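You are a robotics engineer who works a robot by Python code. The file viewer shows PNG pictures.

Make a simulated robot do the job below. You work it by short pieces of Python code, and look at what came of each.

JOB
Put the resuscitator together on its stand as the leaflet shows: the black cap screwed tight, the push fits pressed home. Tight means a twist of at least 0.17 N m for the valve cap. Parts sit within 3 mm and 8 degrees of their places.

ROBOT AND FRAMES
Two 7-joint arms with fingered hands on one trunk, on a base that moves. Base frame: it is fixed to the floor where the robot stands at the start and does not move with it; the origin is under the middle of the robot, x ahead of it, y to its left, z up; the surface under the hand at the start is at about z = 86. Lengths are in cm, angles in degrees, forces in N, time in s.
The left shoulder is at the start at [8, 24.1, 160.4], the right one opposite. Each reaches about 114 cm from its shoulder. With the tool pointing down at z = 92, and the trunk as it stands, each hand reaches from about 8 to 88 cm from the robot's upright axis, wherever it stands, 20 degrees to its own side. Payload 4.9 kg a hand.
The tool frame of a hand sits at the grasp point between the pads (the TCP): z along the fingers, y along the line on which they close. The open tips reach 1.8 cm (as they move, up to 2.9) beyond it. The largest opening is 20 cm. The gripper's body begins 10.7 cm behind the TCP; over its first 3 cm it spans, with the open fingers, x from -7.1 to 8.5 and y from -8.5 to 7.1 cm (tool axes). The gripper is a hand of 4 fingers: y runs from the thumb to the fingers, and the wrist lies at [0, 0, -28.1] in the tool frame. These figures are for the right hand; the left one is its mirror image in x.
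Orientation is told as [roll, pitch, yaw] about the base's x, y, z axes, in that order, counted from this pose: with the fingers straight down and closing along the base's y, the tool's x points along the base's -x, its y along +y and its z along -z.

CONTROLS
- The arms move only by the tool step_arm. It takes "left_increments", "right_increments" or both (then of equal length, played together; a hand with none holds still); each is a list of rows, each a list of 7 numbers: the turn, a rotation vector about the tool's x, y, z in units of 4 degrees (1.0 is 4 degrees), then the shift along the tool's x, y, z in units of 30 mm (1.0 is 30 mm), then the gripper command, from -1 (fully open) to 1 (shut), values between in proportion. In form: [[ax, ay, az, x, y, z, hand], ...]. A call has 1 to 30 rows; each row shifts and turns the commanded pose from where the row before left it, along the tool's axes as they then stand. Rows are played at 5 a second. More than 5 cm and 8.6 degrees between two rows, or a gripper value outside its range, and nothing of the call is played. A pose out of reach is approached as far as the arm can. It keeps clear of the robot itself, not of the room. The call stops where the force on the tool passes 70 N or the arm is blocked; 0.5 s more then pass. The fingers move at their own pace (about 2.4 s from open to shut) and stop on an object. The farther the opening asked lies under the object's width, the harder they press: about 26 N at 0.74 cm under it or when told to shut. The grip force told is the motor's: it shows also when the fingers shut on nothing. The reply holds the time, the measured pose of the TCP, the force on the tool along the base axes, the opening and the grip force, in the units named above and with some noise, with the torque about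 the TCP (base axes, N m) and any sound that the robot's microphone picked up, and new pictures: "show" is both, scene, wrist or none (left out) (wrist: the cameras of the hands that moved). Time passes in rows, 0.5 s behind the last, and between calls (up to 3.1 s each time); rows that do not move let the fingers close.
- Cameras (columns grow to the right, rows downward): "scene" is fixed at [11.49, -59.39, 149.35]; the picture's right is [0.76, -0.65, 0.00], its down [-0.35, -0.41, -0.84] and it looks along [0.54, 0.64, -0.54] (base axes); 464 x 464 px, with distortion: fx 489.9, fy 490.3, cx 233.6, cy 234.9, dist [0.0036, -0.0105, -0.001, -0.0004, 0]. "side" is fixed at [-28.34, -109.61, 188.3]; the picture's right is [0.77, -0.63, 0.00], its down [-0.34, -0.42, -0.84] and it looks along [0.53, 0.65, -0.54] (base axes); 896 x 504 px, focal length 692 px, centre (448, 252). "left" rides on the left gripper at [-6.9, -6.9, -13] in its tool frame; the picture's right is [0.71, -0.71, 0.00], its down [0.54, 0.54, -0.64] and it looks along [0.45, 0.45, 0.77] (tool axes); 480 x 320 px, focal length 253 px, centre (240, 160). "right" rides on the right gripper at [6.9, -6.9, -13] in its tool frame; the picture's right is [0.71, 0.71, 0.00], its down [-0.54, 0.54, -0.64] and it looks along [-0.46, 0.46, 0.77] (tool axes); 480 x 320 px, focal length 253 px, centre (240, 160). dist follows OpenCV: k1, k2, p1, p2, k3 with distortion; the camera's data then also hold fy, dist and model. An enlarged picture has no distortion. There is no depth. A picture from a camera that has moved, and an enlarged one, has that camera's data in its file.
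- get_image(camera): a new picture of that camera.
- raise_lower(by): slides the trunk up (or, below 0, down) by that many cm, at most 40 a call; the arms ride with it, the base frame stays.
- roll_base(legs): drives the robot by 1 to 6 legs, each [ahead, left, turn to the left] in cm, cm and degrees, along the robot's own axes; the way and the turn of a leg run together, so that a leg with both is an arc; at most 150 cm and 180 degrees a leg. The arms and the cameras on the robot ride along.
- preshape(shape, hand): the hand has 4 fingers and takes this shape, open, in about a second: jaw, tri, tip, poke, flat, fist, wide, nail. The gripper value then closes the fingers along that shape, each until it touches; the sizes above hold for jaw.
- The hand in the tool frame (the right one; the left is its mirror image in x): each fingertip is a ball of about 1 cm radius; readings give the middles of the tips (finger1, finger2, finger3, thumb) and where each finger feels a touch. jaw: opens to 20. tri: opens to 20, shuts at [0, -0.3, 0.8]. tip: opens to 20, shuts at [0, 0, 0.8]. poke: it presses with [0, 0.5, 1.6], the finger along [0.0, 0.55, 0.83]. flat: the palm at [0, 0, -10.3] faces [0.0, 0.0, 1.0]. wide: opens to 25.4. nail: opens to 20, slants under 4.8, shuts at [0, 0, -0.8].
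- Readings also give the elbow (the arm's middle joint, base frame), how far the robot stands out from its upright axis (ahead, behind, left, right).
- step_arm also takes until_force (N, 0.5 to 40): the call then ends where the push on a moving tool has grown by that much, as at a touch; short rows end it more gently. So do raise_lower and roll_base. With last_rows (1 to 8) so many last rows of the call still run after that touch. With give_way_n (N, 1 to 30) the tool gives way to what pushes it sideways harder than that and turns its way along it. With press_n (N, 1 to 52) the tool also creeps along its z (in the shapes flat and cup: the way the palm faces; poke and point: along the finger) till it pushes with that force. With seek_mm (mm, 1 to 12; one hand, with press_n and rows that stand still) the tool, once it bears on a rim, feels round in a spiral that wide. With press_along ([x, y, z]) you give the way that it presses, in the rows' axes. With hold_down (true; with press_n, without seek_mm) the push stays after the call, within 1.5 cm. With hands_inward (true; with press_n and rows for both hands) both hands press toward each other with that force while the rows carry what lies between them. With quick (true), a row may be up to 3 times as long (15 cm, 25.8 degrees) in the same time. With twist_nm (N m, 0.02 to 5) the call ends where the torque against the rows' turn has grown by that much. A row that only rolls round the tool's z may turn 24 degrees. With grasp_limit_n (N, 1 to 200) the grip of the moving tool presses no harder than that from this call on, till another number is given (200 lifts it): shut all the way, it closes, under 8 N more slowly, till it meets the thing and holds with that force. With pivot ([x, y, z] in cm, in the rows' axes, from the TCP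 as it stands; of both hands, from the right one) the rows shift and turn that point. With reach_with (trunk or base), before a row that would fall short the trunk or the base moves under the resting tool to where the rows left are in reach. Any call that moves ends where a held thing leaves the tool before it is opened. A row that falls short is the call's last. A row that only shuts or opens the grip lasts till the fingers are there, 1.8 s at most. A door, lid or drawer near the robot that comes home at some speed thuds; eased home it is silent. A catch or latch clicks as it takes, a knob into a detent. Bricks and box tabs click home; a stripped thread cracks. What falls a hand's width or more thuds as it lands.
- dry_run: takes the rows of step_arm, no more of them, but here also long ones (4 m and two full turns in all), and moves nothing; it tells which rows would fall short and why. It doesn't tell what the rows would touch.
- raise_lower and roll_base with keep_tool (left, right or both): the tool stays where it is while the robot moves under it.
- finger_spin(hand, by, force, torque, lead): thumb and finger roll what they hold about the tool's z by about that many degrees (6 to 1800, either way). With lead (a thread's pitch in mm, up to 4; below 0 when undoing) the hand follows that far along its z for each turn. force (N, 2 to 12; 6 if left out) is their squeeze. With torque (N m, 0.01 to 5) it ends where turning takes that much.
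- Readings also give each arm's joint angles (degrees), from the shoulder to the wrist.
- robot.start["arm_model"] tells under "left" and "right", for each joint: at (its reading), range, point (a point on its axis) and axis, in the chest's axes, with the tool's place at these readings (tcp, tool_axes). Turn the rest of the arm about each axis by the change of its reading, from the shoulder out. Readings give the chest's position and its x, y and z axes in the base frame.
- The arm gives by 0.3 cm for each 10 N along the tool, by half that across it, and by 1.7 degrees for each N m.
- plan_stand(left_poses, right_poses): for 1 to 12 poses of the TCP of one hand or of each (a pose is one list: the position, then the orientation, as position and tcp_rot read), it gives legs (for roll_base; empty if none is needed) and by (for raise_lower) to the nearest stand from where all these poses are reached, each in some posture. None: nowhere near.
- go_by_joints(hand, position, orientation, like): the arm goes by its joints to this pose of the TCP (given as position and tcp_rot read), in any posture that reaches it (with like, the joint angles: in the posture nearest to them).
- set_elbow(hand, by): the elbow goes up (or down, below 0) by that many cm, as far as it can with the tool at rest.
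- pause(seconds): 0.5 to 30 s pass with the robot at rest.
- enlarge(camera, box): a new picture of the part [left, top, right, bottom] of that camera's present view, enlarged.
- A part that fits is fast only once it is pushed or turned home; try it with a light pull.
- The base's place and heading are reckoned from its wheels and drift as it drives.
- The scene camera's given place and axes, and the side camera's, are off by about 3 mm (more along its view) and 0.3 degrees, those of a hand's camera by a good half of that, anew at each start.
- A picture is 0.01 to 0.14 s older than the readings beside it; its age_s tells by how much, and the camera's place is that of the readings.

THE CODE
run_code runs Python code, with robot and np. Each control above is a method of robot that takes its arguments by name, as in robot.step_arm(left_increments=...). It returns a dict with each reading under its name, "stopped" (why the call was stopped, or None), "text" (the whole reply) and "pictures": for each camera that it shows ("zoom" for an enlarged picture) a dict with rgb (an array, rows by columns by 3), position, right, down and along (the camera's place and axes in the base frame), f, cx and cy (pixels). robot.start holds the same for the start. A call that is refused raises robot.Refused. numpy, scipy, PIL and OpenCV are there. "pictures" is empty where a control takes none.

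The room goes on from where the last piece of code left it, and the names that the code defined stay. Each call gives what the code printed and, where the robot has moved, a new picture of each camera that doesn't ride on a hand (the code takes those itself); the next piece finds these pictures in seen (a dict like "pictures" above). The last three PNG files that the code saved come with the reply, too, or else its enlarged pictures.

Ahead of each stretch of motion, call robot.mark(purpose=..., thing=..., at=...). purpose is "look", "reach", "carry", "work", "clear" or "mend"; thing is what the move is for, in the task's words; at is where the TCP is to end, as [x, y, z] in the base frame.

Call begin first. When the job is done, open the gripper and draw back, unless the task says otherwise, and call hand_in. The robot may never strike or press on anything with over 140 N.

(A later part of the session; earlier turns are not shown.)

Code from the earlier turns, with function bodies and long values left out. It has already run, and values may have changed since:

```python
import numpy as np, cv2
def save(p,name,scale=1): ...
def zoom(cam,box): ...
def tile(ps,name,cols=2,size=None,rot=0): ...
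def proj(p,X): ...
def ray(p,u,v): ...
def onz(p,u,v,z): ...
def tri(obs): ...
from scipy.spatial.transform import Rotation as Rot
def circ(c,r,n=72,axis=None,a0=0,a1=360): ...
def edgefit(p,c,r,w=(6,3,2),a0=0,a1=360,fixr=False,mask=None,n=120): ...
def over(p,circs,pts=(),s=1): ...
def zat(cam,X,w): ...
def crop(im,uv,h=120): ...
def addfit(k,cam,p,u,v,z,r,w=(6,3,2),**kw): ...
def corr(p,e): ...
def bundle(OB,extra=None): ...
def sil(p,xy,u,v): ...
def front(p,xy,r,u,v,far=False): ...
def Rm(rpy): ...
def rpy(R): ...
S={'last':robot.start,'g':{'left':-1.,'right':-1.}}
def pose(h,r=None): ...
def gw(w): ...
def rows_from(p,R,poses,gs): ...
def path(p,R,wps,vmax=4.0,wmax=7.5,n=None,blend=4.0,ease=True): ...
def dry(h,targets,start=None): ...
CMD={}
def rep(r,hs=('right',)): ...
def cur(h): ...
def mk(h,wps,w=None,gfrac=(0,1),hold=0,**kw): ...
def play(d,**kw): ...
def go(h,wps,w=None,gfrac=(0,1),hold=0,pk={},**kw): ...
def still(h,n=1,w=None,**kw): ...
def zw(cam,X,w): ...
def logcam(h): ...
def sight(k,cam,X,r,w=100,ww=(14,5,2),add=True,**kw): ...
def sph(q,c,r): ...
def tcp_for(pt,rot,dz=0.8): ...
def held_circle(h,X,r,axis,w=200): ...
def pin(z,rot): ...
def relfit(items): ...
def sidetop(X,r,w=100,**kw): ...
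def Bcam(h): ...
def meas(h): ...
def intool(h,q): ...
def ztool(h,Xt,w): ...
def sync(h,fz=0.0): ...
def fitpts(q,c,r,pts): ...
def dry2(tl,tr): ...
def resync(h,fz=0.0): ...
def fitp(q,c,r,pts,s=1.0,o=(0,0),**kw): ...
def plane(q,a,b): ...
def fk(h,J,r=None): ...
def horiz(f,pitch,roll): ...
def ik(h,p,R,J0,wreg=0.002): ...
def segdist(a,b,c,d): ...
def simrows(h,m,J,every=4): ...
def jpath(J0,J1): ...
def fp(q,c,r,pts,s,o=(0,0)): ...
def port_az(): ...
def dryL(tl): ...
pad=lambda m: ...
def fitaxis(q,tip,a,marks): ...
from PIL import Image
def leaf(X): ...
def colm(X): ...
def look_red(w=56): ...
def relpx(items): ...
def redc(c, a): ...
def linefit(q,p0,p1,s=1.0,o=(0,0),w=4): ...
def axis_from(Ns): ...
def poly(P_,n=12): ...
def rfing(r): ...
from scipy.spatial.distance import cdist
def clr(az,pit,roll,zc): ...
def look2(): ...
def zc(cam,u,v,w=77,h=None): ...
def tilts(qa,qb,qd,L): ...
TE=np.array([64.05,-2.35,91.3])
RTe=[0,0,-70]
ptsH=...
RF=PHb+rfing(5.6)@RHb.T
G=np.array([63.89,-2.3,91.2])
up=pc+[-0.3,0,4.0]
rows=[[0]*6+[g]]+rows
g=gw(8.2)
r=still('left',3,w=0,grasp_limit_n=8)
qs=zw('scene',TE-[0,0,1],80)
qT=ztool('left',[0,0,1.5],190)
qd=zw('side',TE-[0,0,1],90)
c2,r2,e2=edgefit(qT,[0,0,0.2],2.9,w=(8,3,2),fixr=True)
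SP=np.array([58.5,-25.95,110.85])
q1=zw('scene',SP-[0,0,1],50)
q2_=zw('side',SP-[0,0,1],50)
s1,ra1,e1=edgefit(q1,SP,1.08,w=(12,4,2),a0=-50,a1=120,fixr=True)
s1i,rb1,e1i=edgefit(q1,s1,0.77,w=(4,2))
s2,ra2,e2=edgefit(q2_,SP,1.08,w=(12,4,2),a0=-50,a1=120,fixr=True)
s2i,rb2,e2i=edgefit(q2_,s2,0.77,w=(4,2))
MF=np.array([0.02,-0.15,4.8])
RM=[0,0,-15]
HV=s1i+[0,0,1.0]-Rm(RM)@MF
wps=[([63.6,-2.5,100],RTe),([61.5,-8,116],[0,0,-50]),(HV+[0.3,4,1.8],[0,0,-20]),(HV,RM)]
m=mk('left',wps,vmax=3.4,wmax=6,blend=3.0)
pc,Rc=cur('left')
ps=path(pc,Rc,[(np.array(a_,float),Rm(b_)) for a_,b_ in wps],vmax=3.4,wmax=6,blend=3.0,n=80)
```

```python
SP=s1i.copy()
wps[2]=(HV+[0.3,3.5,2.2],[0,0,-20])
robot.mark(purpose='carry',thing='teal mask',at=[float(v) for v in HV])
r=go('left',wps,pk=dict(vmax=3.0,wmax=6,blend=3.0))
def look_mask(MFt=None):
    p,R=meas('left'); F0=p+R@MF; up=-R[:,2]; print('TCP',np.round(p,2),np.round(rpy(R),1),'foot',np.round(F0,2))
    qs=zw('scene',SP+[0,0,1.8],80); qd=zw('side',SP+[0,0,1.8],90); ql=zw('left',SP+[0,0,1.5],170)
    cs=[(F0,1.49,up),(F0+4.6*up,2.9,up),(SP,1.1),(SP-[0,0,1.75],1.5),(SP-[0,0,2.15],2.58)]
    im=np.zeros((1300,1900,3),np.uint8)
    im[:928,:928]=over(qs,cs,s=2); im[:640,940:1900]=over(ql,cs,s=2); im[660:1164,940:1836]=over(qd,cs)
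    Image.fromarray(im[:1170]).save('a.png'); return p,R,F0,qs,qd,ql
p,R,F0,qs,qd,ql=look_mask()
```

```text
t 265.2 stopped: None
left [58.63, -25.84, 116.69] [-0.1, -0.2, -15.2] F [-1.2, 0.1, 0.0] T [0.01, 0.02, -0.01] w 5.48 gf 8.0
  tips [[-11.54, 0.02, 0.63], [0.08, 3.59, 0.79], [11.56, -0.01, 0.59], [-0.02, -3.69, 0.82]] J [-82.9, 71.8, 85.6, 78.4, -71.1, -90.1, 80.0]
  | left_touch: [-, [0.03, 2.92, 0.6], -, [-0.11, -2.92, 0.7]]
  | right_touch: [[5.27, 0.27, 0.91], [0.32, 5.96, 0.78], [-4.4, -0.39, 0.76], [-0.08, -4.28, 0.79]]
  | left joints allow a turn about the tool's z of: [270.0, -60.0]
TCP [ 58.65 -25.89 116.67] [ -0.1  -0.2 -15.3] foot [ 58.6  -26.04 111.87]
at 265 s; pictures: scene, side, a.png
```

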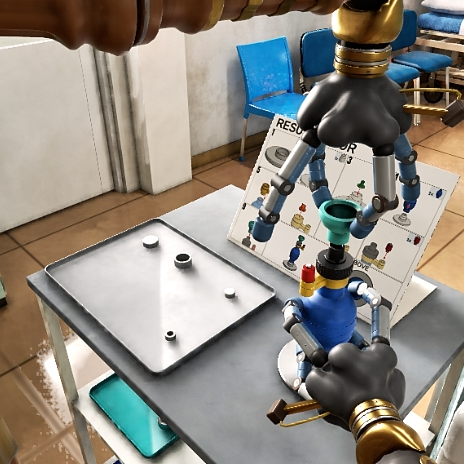

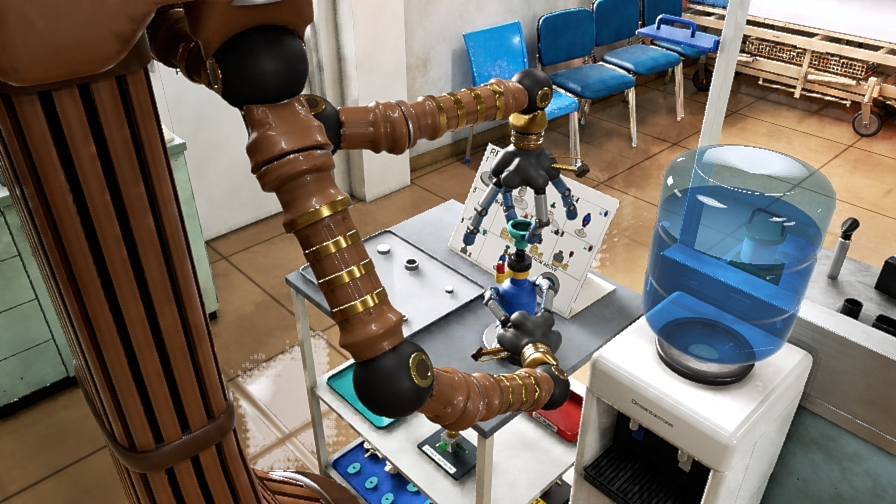

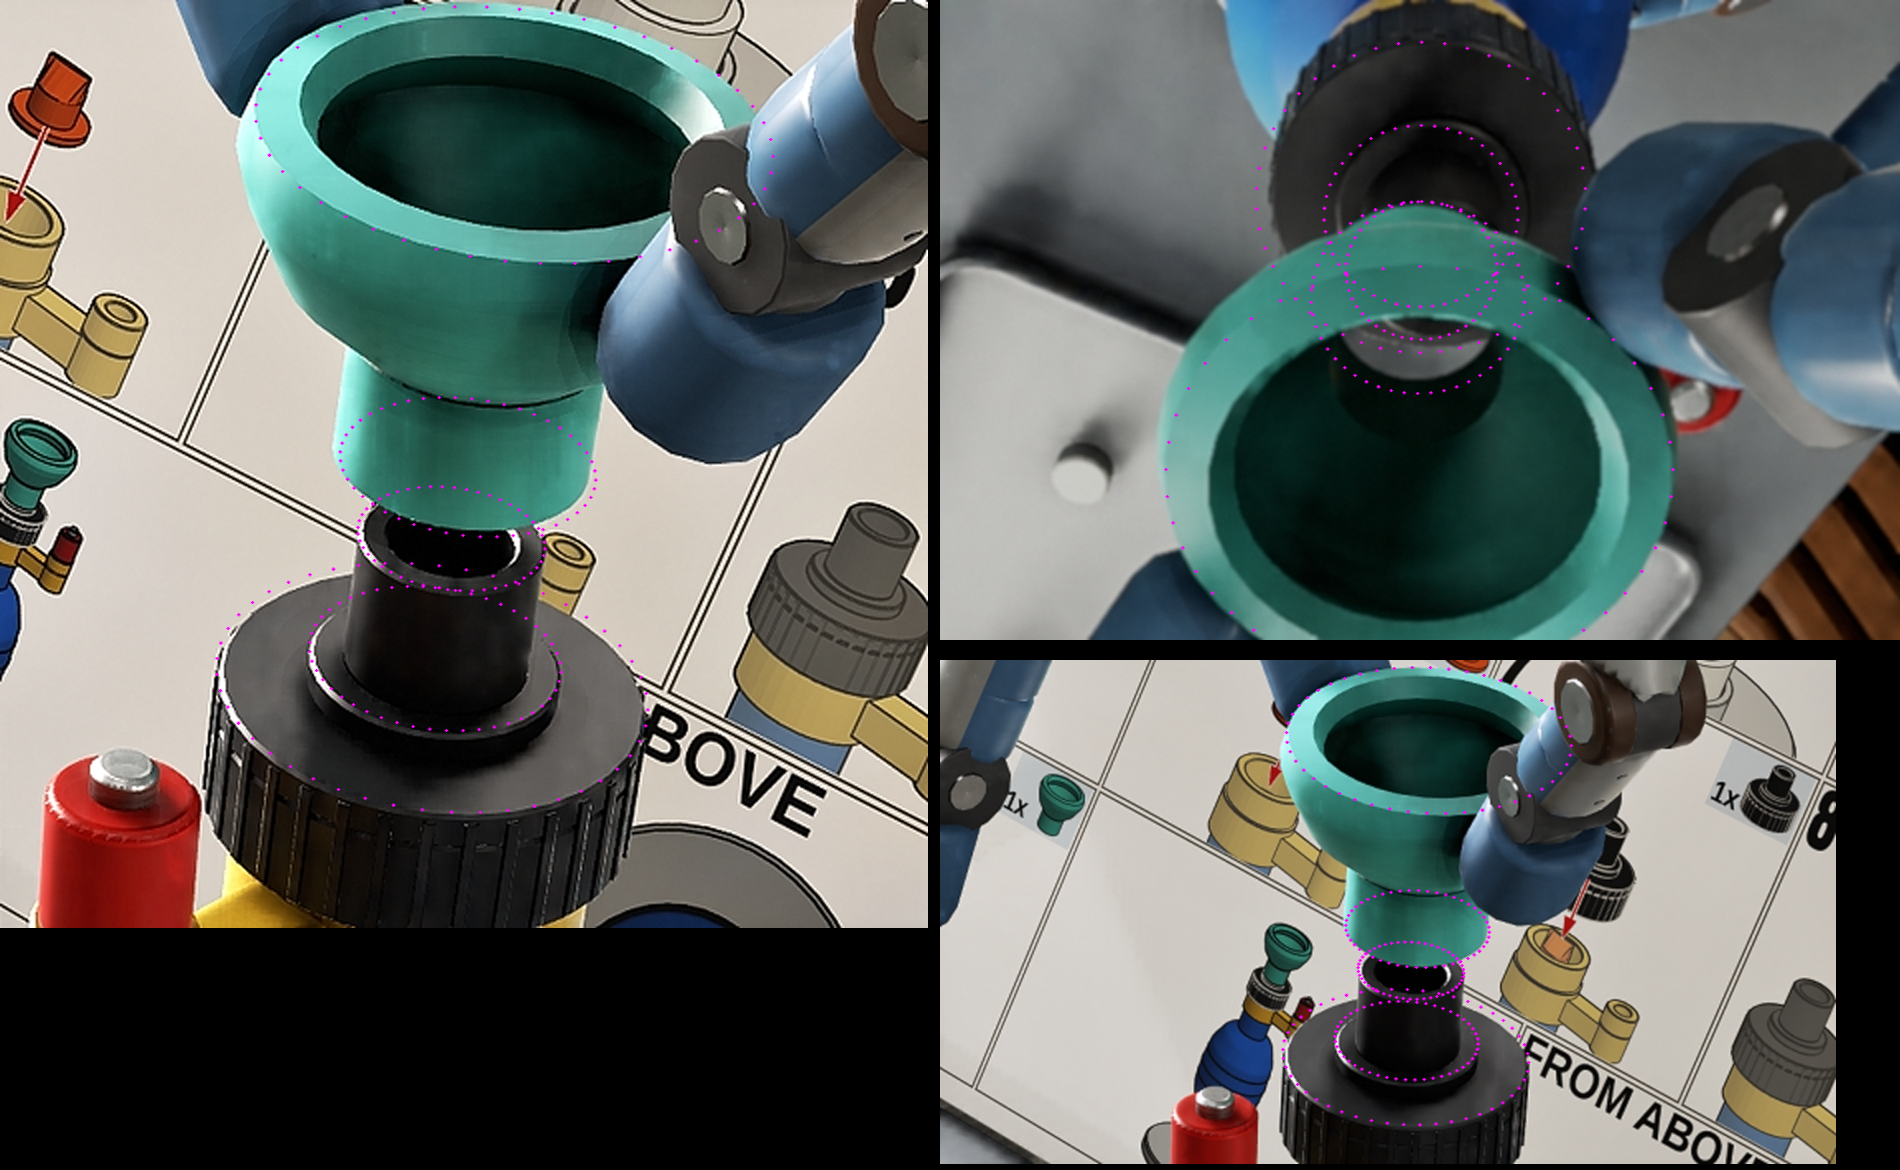

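```python
up=-R[:,2]; MT=F0+4.6*up; COL=SP-[0,0,1.75]; CT=SP-[0,0,2.15]
qs2=zw('scene',SP+[0,0,0],48)
fs,fr,fe=edgefit(qs2,F0,1.49,w=(14,5,2),a0=140,a1=290); print('scene foot',fs,fr,fe)
ss,sr,se=edgefit(qs2,SP,1.08,w=(4,2),a0=130,a1=300); print('scene spout',ss,sr,se)
ts,tr,te=edgefit(qs,MT,2.9,w=(5,2),a0=20,a1=250); print('scene top',ts,tr,te)
tl,tlr,tle=edgefit(ql,MT,2.9,w=(5,2),a0=-150,a1=60); print('left top',tl,tlr,tle)
ti,tir,tie=edgefit(ql,MT+0.35*up,2.36,w=(7,3,2),a0=-150,a1=30); print('left top inner',ti,tir,tie)
fl,flr,fle=edgefit(ql,F0,1.49,w=(4,2),a0=270,a1=330,fixr=True); print('left foot',fl,fle)
il,ilr,ile=edgefit(ql,F0,1.15,w=(8,3,2),a0=60,a1=180); print('left socket',il,ilr,ile)
cl,clr_,cle=edgefit(ql,COL,1.5,w=(8,3,2),a0=200,a1=400); print('left collar',cl,clr_,cle)
kl,klr,kle=edgefit(ql,CT,2.58,w=(8,3,2),a0=200,a1=400); print('left cap',kl,klr,kle)
g_=dict(ql); g_['rgb']=(255*(np.asarray(ql['rgb'])/255.)**0.6).astype(np.uint8)
tile([over(qs2,[(fs,fr),(ss,sr)],s=2),over(g_,[(tl,tlr),(ti,tir),(fl,1.49),(il,ilr),(cl,clr_),(kl,klr)],s=2)],'a.png',2)
```

```text
scene foot [ 58.63981516 -25.91724624 111.86752553] 1.4800120928971081 0.26747142641549926
scene spout [ 58.41568402 -26.13599993 110.85      ] 1.0550087630667109 0.29482257538924367
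scene top [ 58.67864596 -25.99530979 116.4674962 ] 2.9531034831187237 0.38590728191953705
left top [ 58.61002906 -26.02569433 116.4674962 ] 2.9123282207143735 0.1679200127514135
left top inner [ 58.66282401 -26.13782069 116.81749397] 2.3672548082367153 0.8128678857071272
left foot [ 58.59300744 -25.98645538 111.86752553] 0.24069891230667917
left socket [ 58.56148589 -25.9358741  111.86752553] 1.14099132956739 0.12567731258940604
left collar [ 58.43320334 -26.23908682 109.1       ] 1.4298301628601924 0.2018304292277914
left cap [ 58.43184748 -26.21279043 108.7       ] 2.5664174575443153 0.4966922630482649
at 265 s; pictures: a.png
```

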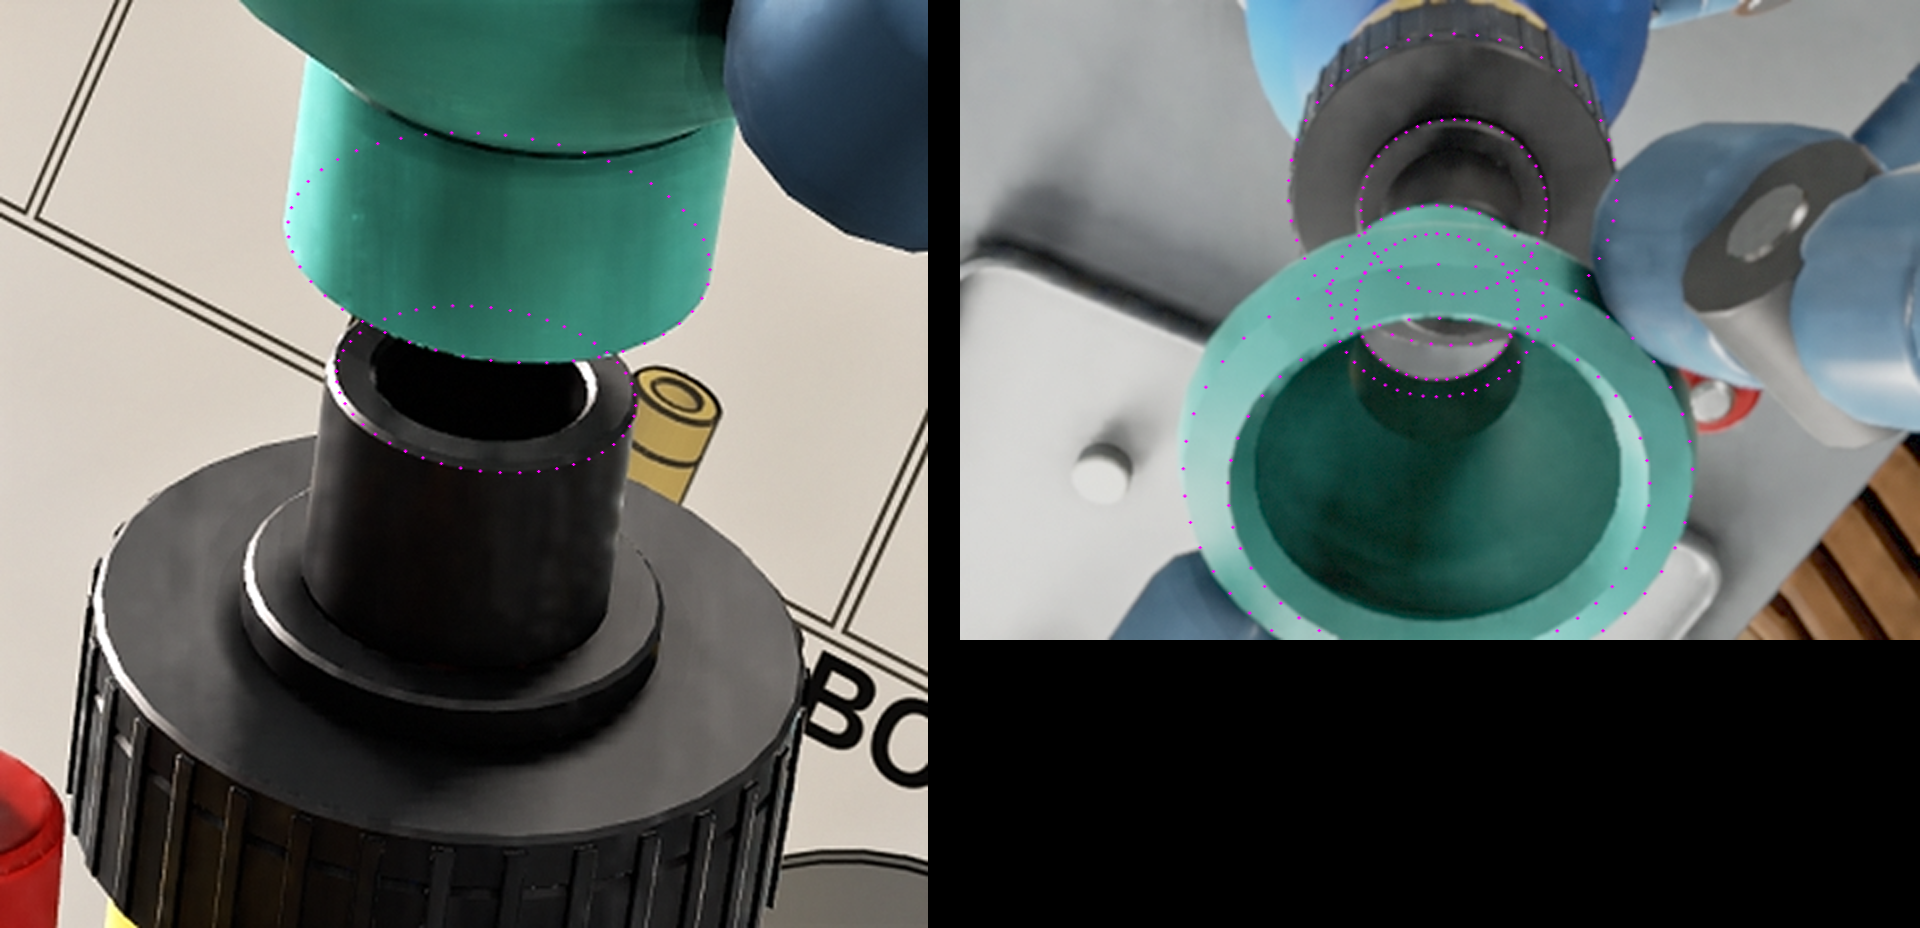

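```python
pc,Rc=cur('left')
Rn=Rot.from_rotvec(np.radians(-0.8)*np.array([0.816,0.578,0])).as_matrix()@Rc   # level the mask's 1 degree lean
pn=pc+Rc@MF+np.array([-0.19,-0.175,-0.7])-Rn@MF
print(Rn@[0,0,-1],Rc@[0,0,-1])
r=go('left',[(pn,Rn)],pk=dict(n=3,ease=False))
p,R,F0,qs,qd,ql=look_mask()
up=-R[:,2]; MT=F0+4.6*up
qs2=zw('scene',SP+[0,0,0],48)
fs,fr,fe=edgefit(qs2,F0,1.48,w=(14,5,2),a0=140,a1=290); print('scene foot',fs,fr,fe)
ks,kr,ke=edgefit(qs2,COL,1.47,w=(6,3,2),a0=130,a1=300); print('scene collar',ks,kr,ke)
ts,tr,te=edgefit(qs,MT,2.9,w=(5,2),a0=20,a1=250); print('scene top',ts,tr,te)
tl,tlr,tle=edgefit(ql,MT,2.9,w=(5,2),a0=-150,a1=60); print('left top',tl,tlr,tle)
il,ilr,ile=edgefit(ql,F0,1.15,w=(8,3,2),a0=70,a1=170); print('left socket',il,ilr,ile)
fl,flr,fle=edgefit(ql,F0,1.49,w=(4,2),a0=270,a1=330,fixr=True); print('left foot',fl,fle)
cl,clr_,cle=edgefit(ql,COL,1.45,w=(8,3,2),a0=215,a1=385); print('left collar',cl,clr_,cle)
u1=np.array([0.578,-0.816,0]); u2=np.array([0.866,0.5,0])
print('scene lateral',(fs-ks)@u1,'tilt',(ts-fs)@u1,'left lateral',(il-cl)@u2,(fl-cl)@u2,(tl-cl)@u2)
g_=dict(ql); g_['rgb']=(255*(np.asarray(ql['rgb'])/255.)**0.6).astype(np.uint8)
tile([over(qs2,[(fs,fr),(ks,kr)],s=2),over(g_,[(tl,tlr),(fl,1.49),(il,ilr),(cl,clr_)],s=2)],'a.png',2)
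```

```text
[-0.00807014  0.01139314  0.99990253] [0. 0. 1.]
t 266.2 stopped: None
left [58.35, -25.98, 115.9] [-0.1, -0.6, -15.2] F [-0.2, 0.4, -0.9] T [0.02, 0.02, 0.02] w 5.48 gf 8.2
  tips [[-11.54, 0.02, 0.63], [0.08, 3.59, 0.79], [11.56, -0.01, 0.59], [-0.02, -3.69, 0.82]] J [-83.4, 71.2, 86.0, 78.7, -70.4, -89.4, 80.1]
  | left_touch: [-, [0.02, 2.91, 0.61], -, [0.01, -3.01, 0.66]]
  | right_touch: [[5.28, 0.39, 0.92], [0.34, 6.01, 0.8], [-4.35, -0.32, 0.76], [-0.02, -4.32, 0.81]]
  | left joints allow a turn about the tool's z of: [280.0, -70.0]
TCP [ 58.37 -25.89 115.92] [ -0.1  -0.6 -15.1] foot [ 58.35 -26.04 111.12]
scene foot [ 58.46472258 -26.00150658 111.115605  ] 1.477206309621587 0.2401360162791505
scene collar [ 58.45289507 -26.02856802 109.1       ] 1.4933934500460049 0.7518922882397899
scene top [ 58.46768276 -26.06235149 115.71538102] 2.9470259369721608 0.25289557606505336
left top [ 58.32439902 -26.01889905 115.71538102] 2.9167350586923537 0.2624544804199216
left socket [ 58.30561134 -25.93206005 111.115605  ] 1.1350367536767054 0.2353602001329409
left foot [ 58.33481126 -25.99559726 111.115605  ] 0.22923153582876077
left collar [ 58.36095901 -26.12409308 109.1       ] 1.456602853015605 0.2012985074322052
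scene lateral -0.015245840086425573 tilt 0.0513604388620711 left lateral 0.04808542983423831 0.04160396292767751 0.020936065238992427
at 266 s; pictures: scene, side, a.png
```

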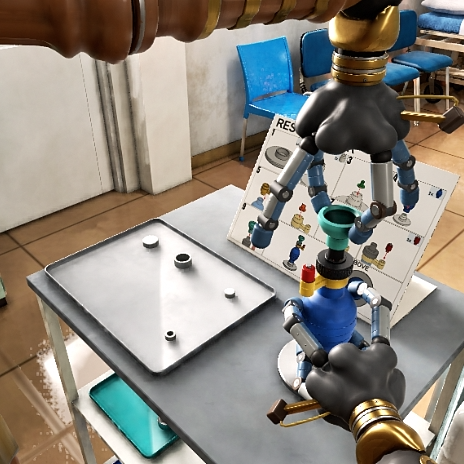

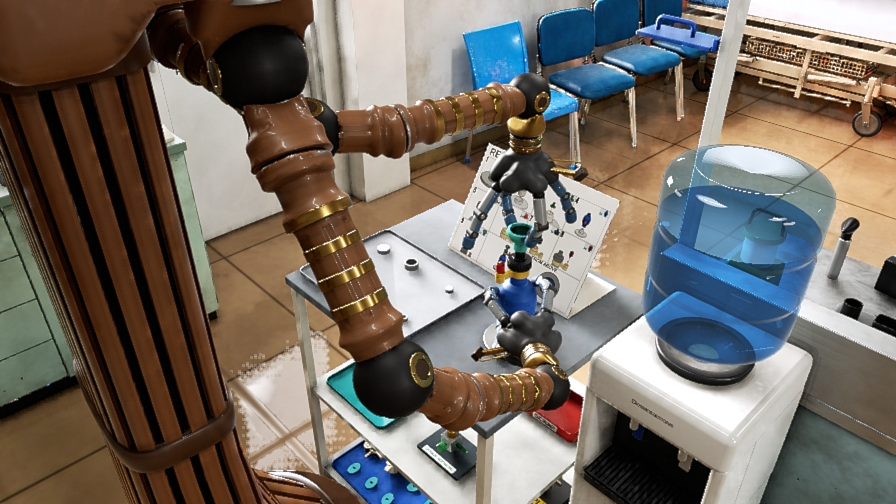

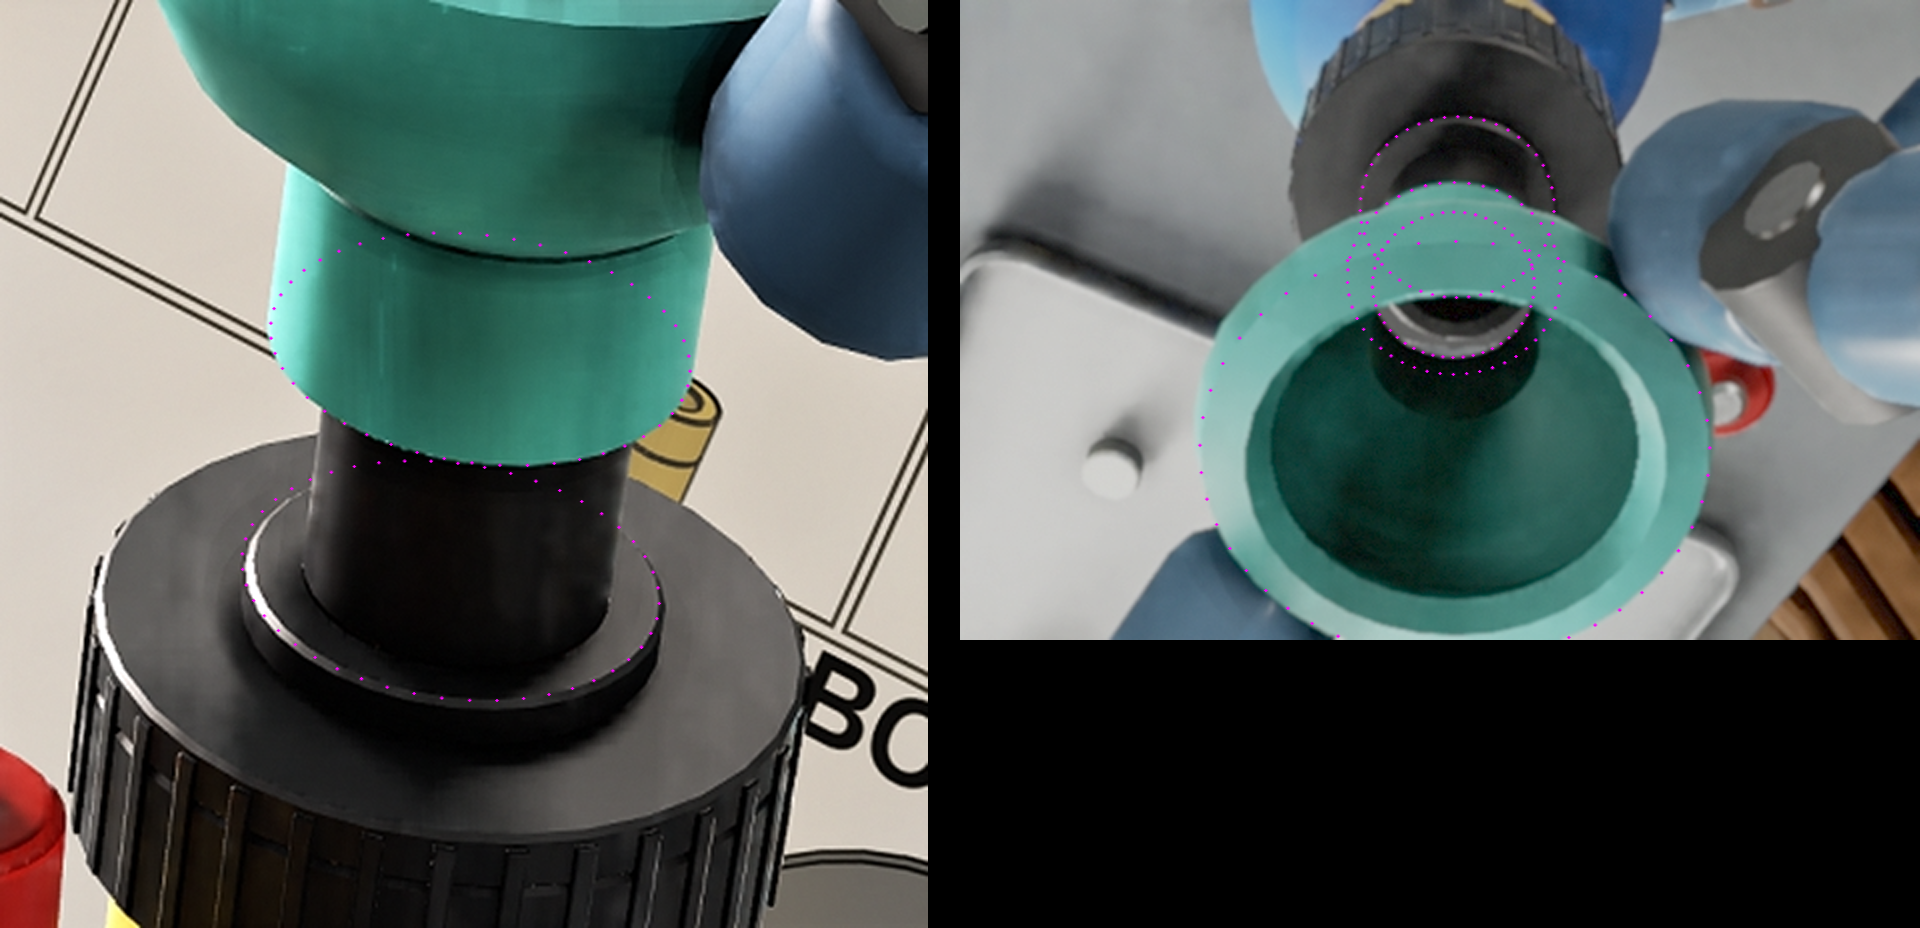

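```python
pc,Rc=cur('left'); p1=pc+[-0.03,-0.035,-0.15]
robot.mark(purpose='work',thing='teal mask',at=[float(v) for v in p1-[0,0,1.9]])
ps=[(p1,Rc)]+[(p1-[0,0,z_],Rc) for z_ in (0.25,0.55,0.85,1.15,1.45,1.7,1.9,2.05,2.2,2.35,2.5)]
r=play({'left':(rows_from(pc,Rc,ps,[1.0]*len(ps)),ps[-1],1.0)},until_force=7,grasp_limit_n=10); print(r['right_force'])
p,R,F0,qs,qd,ql=look_mask()
```

```text
t 269.2 stopped: stopped in row 12 (left hand): the force on the tool changed by as much as was asked; the commanded pose now lies on the row's line, as far along as the tool got
left [58.36, -26.18, 113.72] [-0.1, -0.6, -15.2] F [0.6, -0.4, 0.4] T [0.05, -0.02, 0.02] w 5.5 gf 10.1
  tips [[-11.54, 0.02, 0.63], [0.08, 3.59, 0.79], [11.5, -0.06, 0.58], [0.01, -3.58, 0.72]] J [-83.2, 70.2, 87.3, 77.4, -69.7, -87.4, 80.7]
  | left_touch: [-, [0.02, 2.88, 0.52], -, [0.02, -2.95, 0.51]]
  | right_touch: [[5.34, 0.24, 0.94], [0.33, 6.0, 0.81], [-4.4, -0.32, 0.79], [-0.08, -4.3, 0.82]]
  | left joints allow a turn about the tool's z of: [320.0, -90.0]
  | heard: snap
  | stopped in row 12 (left hand): the force on the tool changed by as much as was asked; the commanded pose now lies on the row's line, as far along as the tool got
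[0.0, 0.1, -0.3]
TCP [ 58.46 -26.06 113.8 ] [ -0.1  -0.6 -15.3] foot [ 58.44 -26.22 109.  ]
at 269 s; pictures: scene, side, a.png
```

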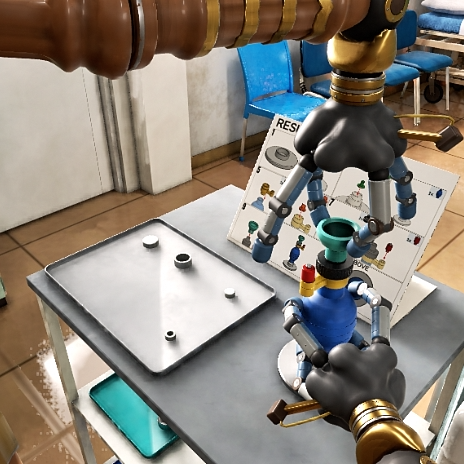

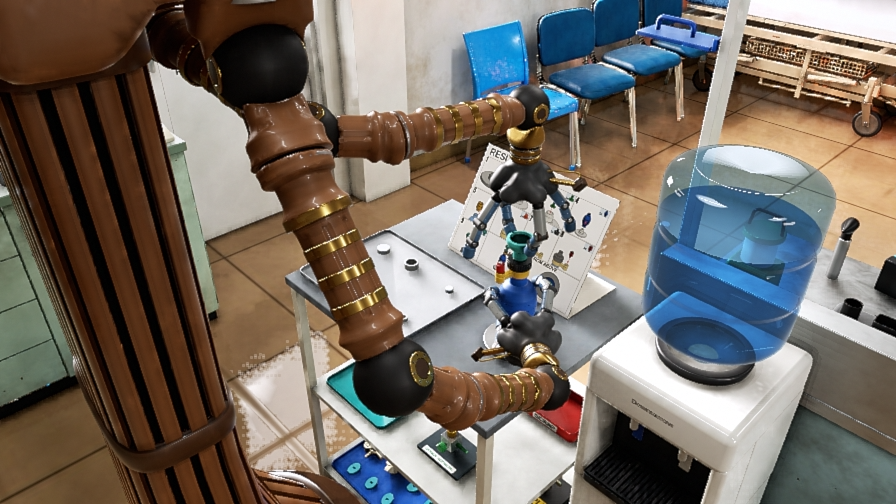

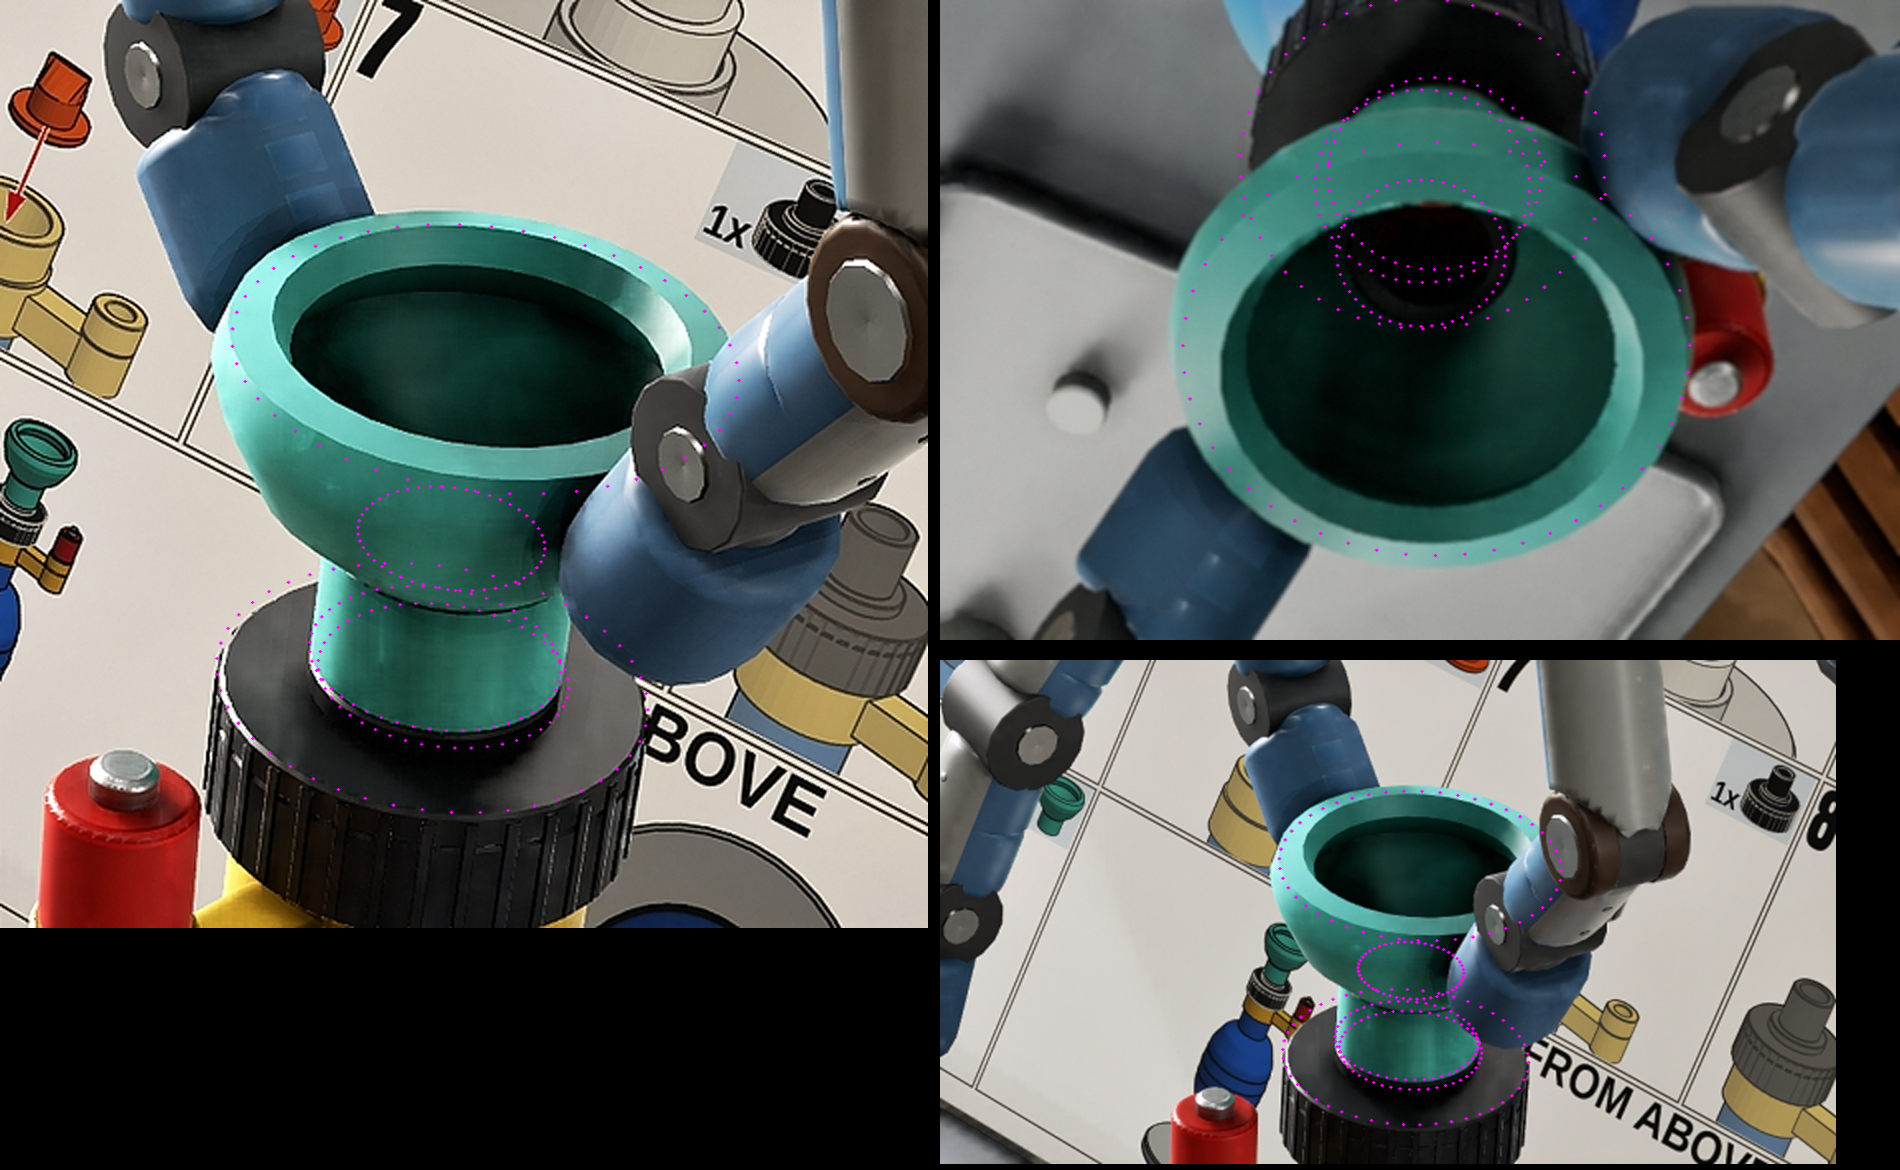

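```python
resync('left',0.4); pc,_=cur('left'); CMD['left']=(pc,Rc)
robot.mark(purpose='work',thing='teal mask (light pull)',at=[float(v) for v in pc+[0,0,0.25]])
r=go('left',[(pc+[0,0,0.28],Rc)],hold=3,pk=dict(n=4,ease=False),until_force=4.5); print(r['right_force'])
q_=zw('scene',SP+[0,0,0],80); tile([q_,qs],'a.png',2,size=1.6)
```

```text
t 270.7 stopped: None
left [58.35, -26.0, 113.91] [-0.1, -0.6, -15.2] F [-0.4, 0.1, -3.0] T [0.0, 0.01, 0.0] w 5.4 gf 10.5
  tips [[-11.54, 0.02, 0.63], [0.08, 3.59, 0.79], [11.5, -0.06, 0.58], [-0.07, -3.65, 0.8]] J [-83.3, 70.3, 87.3, 77.5, -69.8, -87.6, 80.7]
  | left_mean force: [0.51, 0.22, -3.24]
  | left_touch: [-, [0.04, 2.95, 0.61], -, [0.01, -3.02, 0.5]]
  | right_mean force: [-0.78, -0.46, 0.63]
  | right_touch: [[5.38, 0.3, 0.9], [0.31, 6.0, 0.82], [-4.43, -0.15, 0.75], [-0.15, -4.3, 0.77]]
  | left joints allow a turn about the tool's z of: [320.0, -90.0]
[-0.9, 0.9, 1.1]
at 271 s; pictures: scene, side, a.png
```

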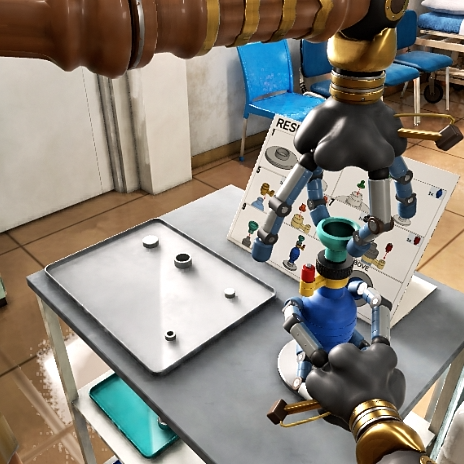

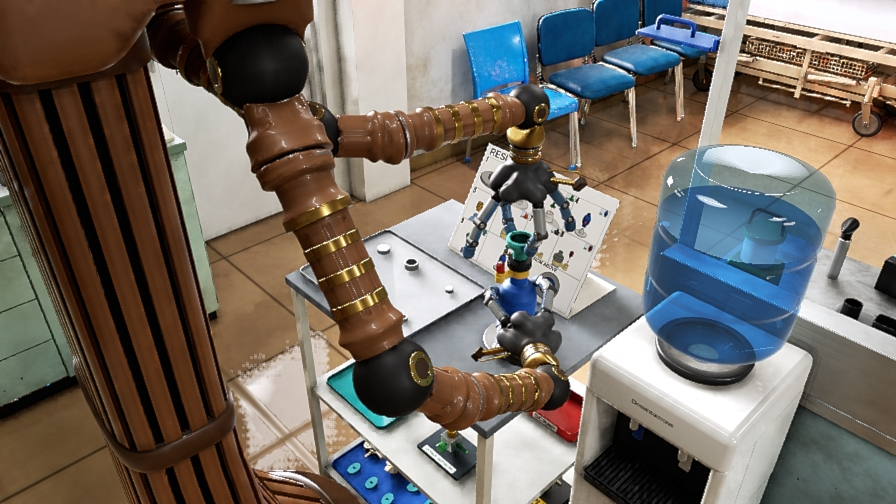

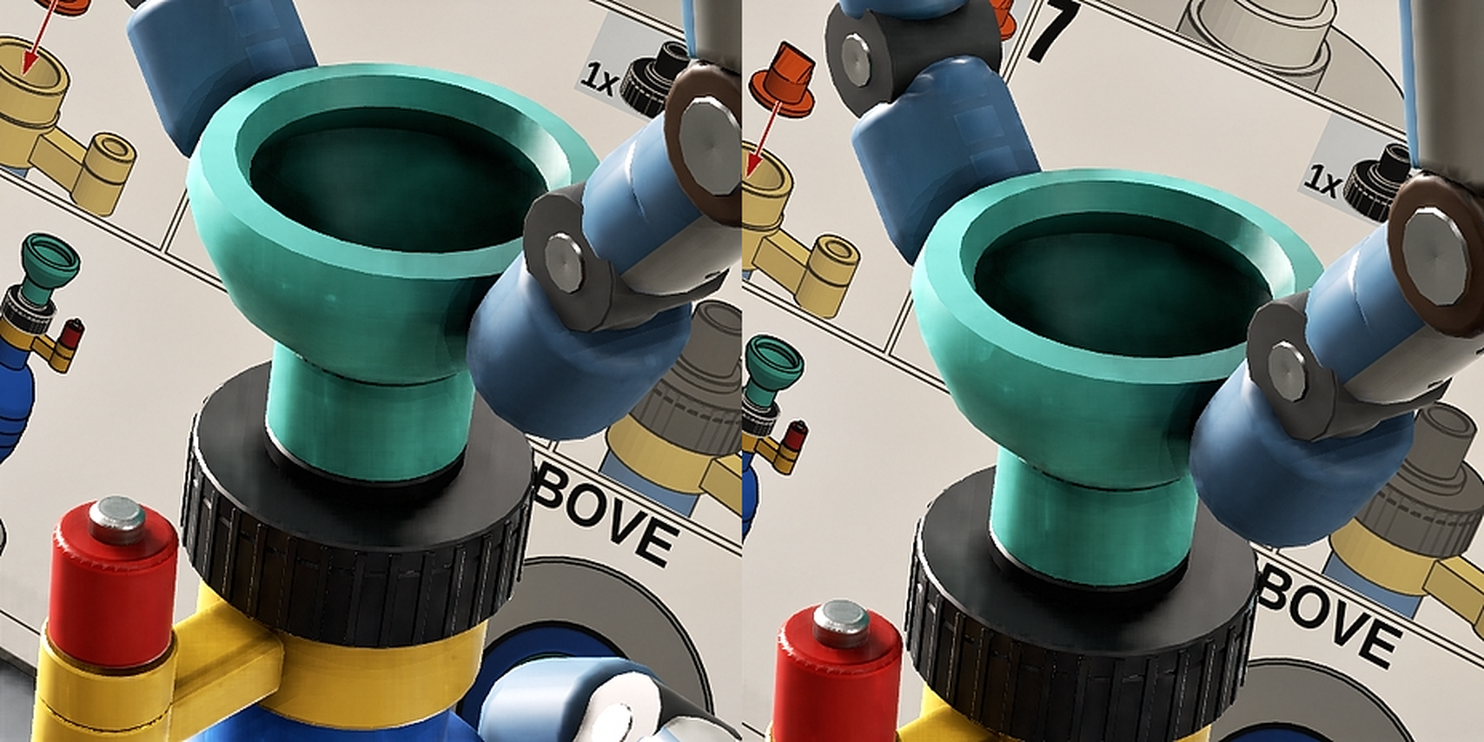

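```python
qa=zc('side',548,283,110); qb=zc('scene',300,255,70)
tile([qa,qb],'a.png',2,size=1.05)
import glob; print(sorted(glob.glob('*.png'))[:60])
st=robot.start['pictures']; print(st.keys())
```

```text
['a.png', 'b.png', 'c.png', 'l.png']
dict_keys(['scene', 'right', 'left', 'side'])
at 271 s; pictures: a.png
```

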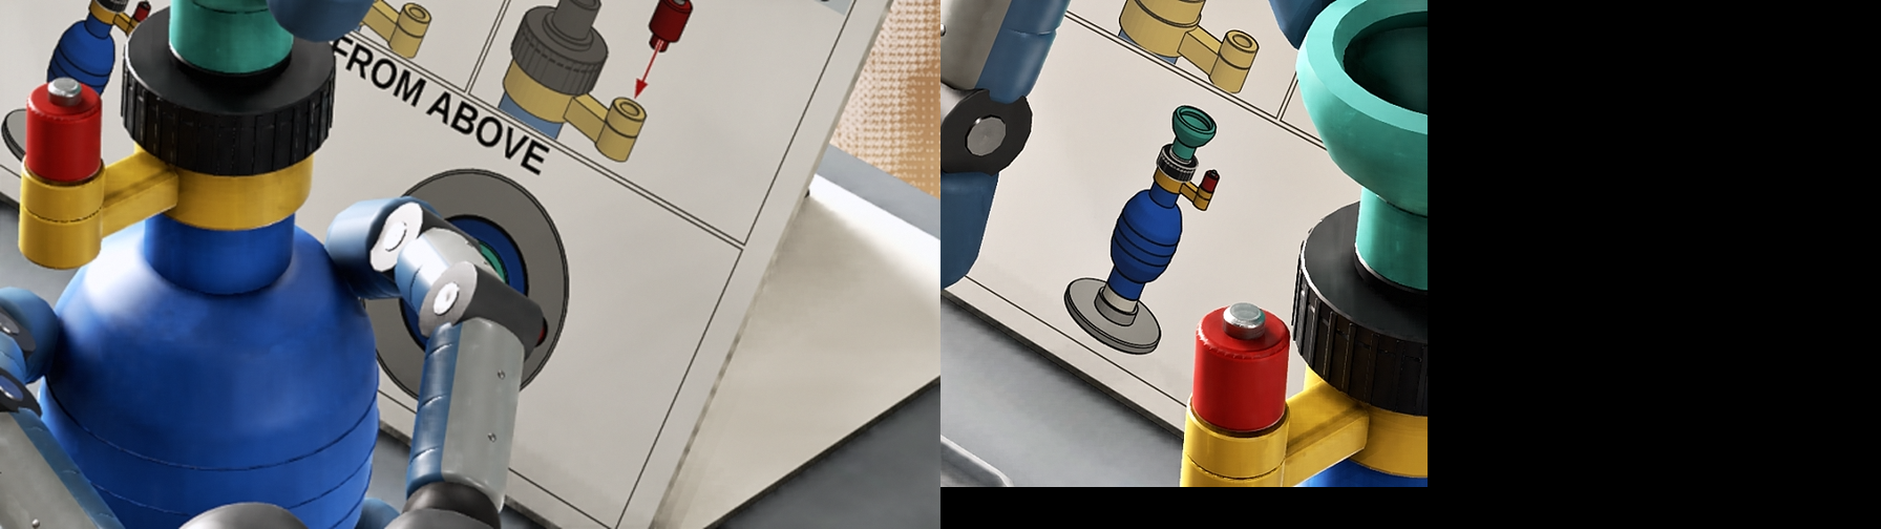

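```python
pc,Rc=cur('left'); pr,Rr=cur('right')
p1=pc-[0,0,0.33]; gl=gw(9.0); gr=gw(12.5)
L0=rows_from(pc,Rc,[(p1,Rc)]*3,[1.0,1.0,gl]); R0_=[[0]*6+[1.0],[0]*6+[gr],[0]*6+[gr]]
robot.mark(purpose='clear',thing='resuscitator',at=[48,-8,122])
r=play({'left':(L0,(p1,Rc),gl),'right':(R0_,(pr,Rr),gr)})
print(r.get('left_touch'),r.get('right_touch'))
if not r['stopped'] and not r.get('left_touch') and not r.get('right_touch'):
    ml=mk('left',[(p1+[0,0,6.5],Rc),([48,-8,122],[0,0,-15])],vmax=2.6,blend=2.5)
    mr=mk('right',[(pr-10*Rr[:,2],Rr),([43,-45,103],Rr)],vmax=2.2,blend=2.5)
    t=robot.dry_run(left_increments=ml[0])['text']; t2=robot.dry_run(right_increments=mr[0])['text']; print(t[:60],t2[:60])
    if t.startswith('every') and t2.startswith('every'): r=play({'left':ml,'right':mr})
qa=zw('scene',[58,-26,100],230); qb=zw('side',[58,-26,100],260); qc=zw('right',[57,-26,100],300)
im=np.zeros((960,1600,3),np.uint8)
im[:928,:928]=cv2.resize(qa['rgb'],None,fx=2,fy=2,interpolation=cv2.INTER_CUBIC); im[:,950:1590]=np.rot90(cv2.resize(qc['rgb'],None,fx=2,fy=2,interpolation=cv2.INTER_CUBIC))
Image.fromarray(im).save('a.png')
```

```text
t 273.8 stopped: None
left [58.39, -25.95, 113.64] [-0.3, -0.6, -15.4] F [0.0, 0.4, 1.0] T [0.0, -0.02, 0.0] w 9.03 gf 0.1
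  tips [[-14.64, 0.01, -1.3], [0.04, 5.53, 0.84], [14.45, -0.04, -1.14], [0.02, -5.36, 0.75]] J [-83.2, 70.2, 87.3, 77.3, -69.6, -87.5, 80.7]
right [58.1, -26.75, 96.52] [82.6, 36.7, -37.4] F [0.8, -0.4, -0.1] T [0.01, 0.0, 0.01] w 12.53 gf 0.0
  tips [[7.23, 0.03, 0.85], [-0.04, 7.18, 0.87], [-7.16, 0.01, 0.79], [0.08, -7.2, 0.82]] J [96.1, 39.2, -119.4, 73.9, 146.9, -53.1, -87.8]
  | left_mean force: [-0.11, 0.02, 0.41]
  | right_mean force: [-0.05, -0.13, 0.11]
  | left joints allow a turn about the tool's z of: [320.0, -90.0]
  | right joints allow a turn about the tool's z of: [270.0, -90.0]
None None
every row is in reach
left fingertips at the last pose, as n right hand would fall short: row 13 (row 13: joint 1, 5 at i
at 274 s; pictures: scene, side, a.png
```

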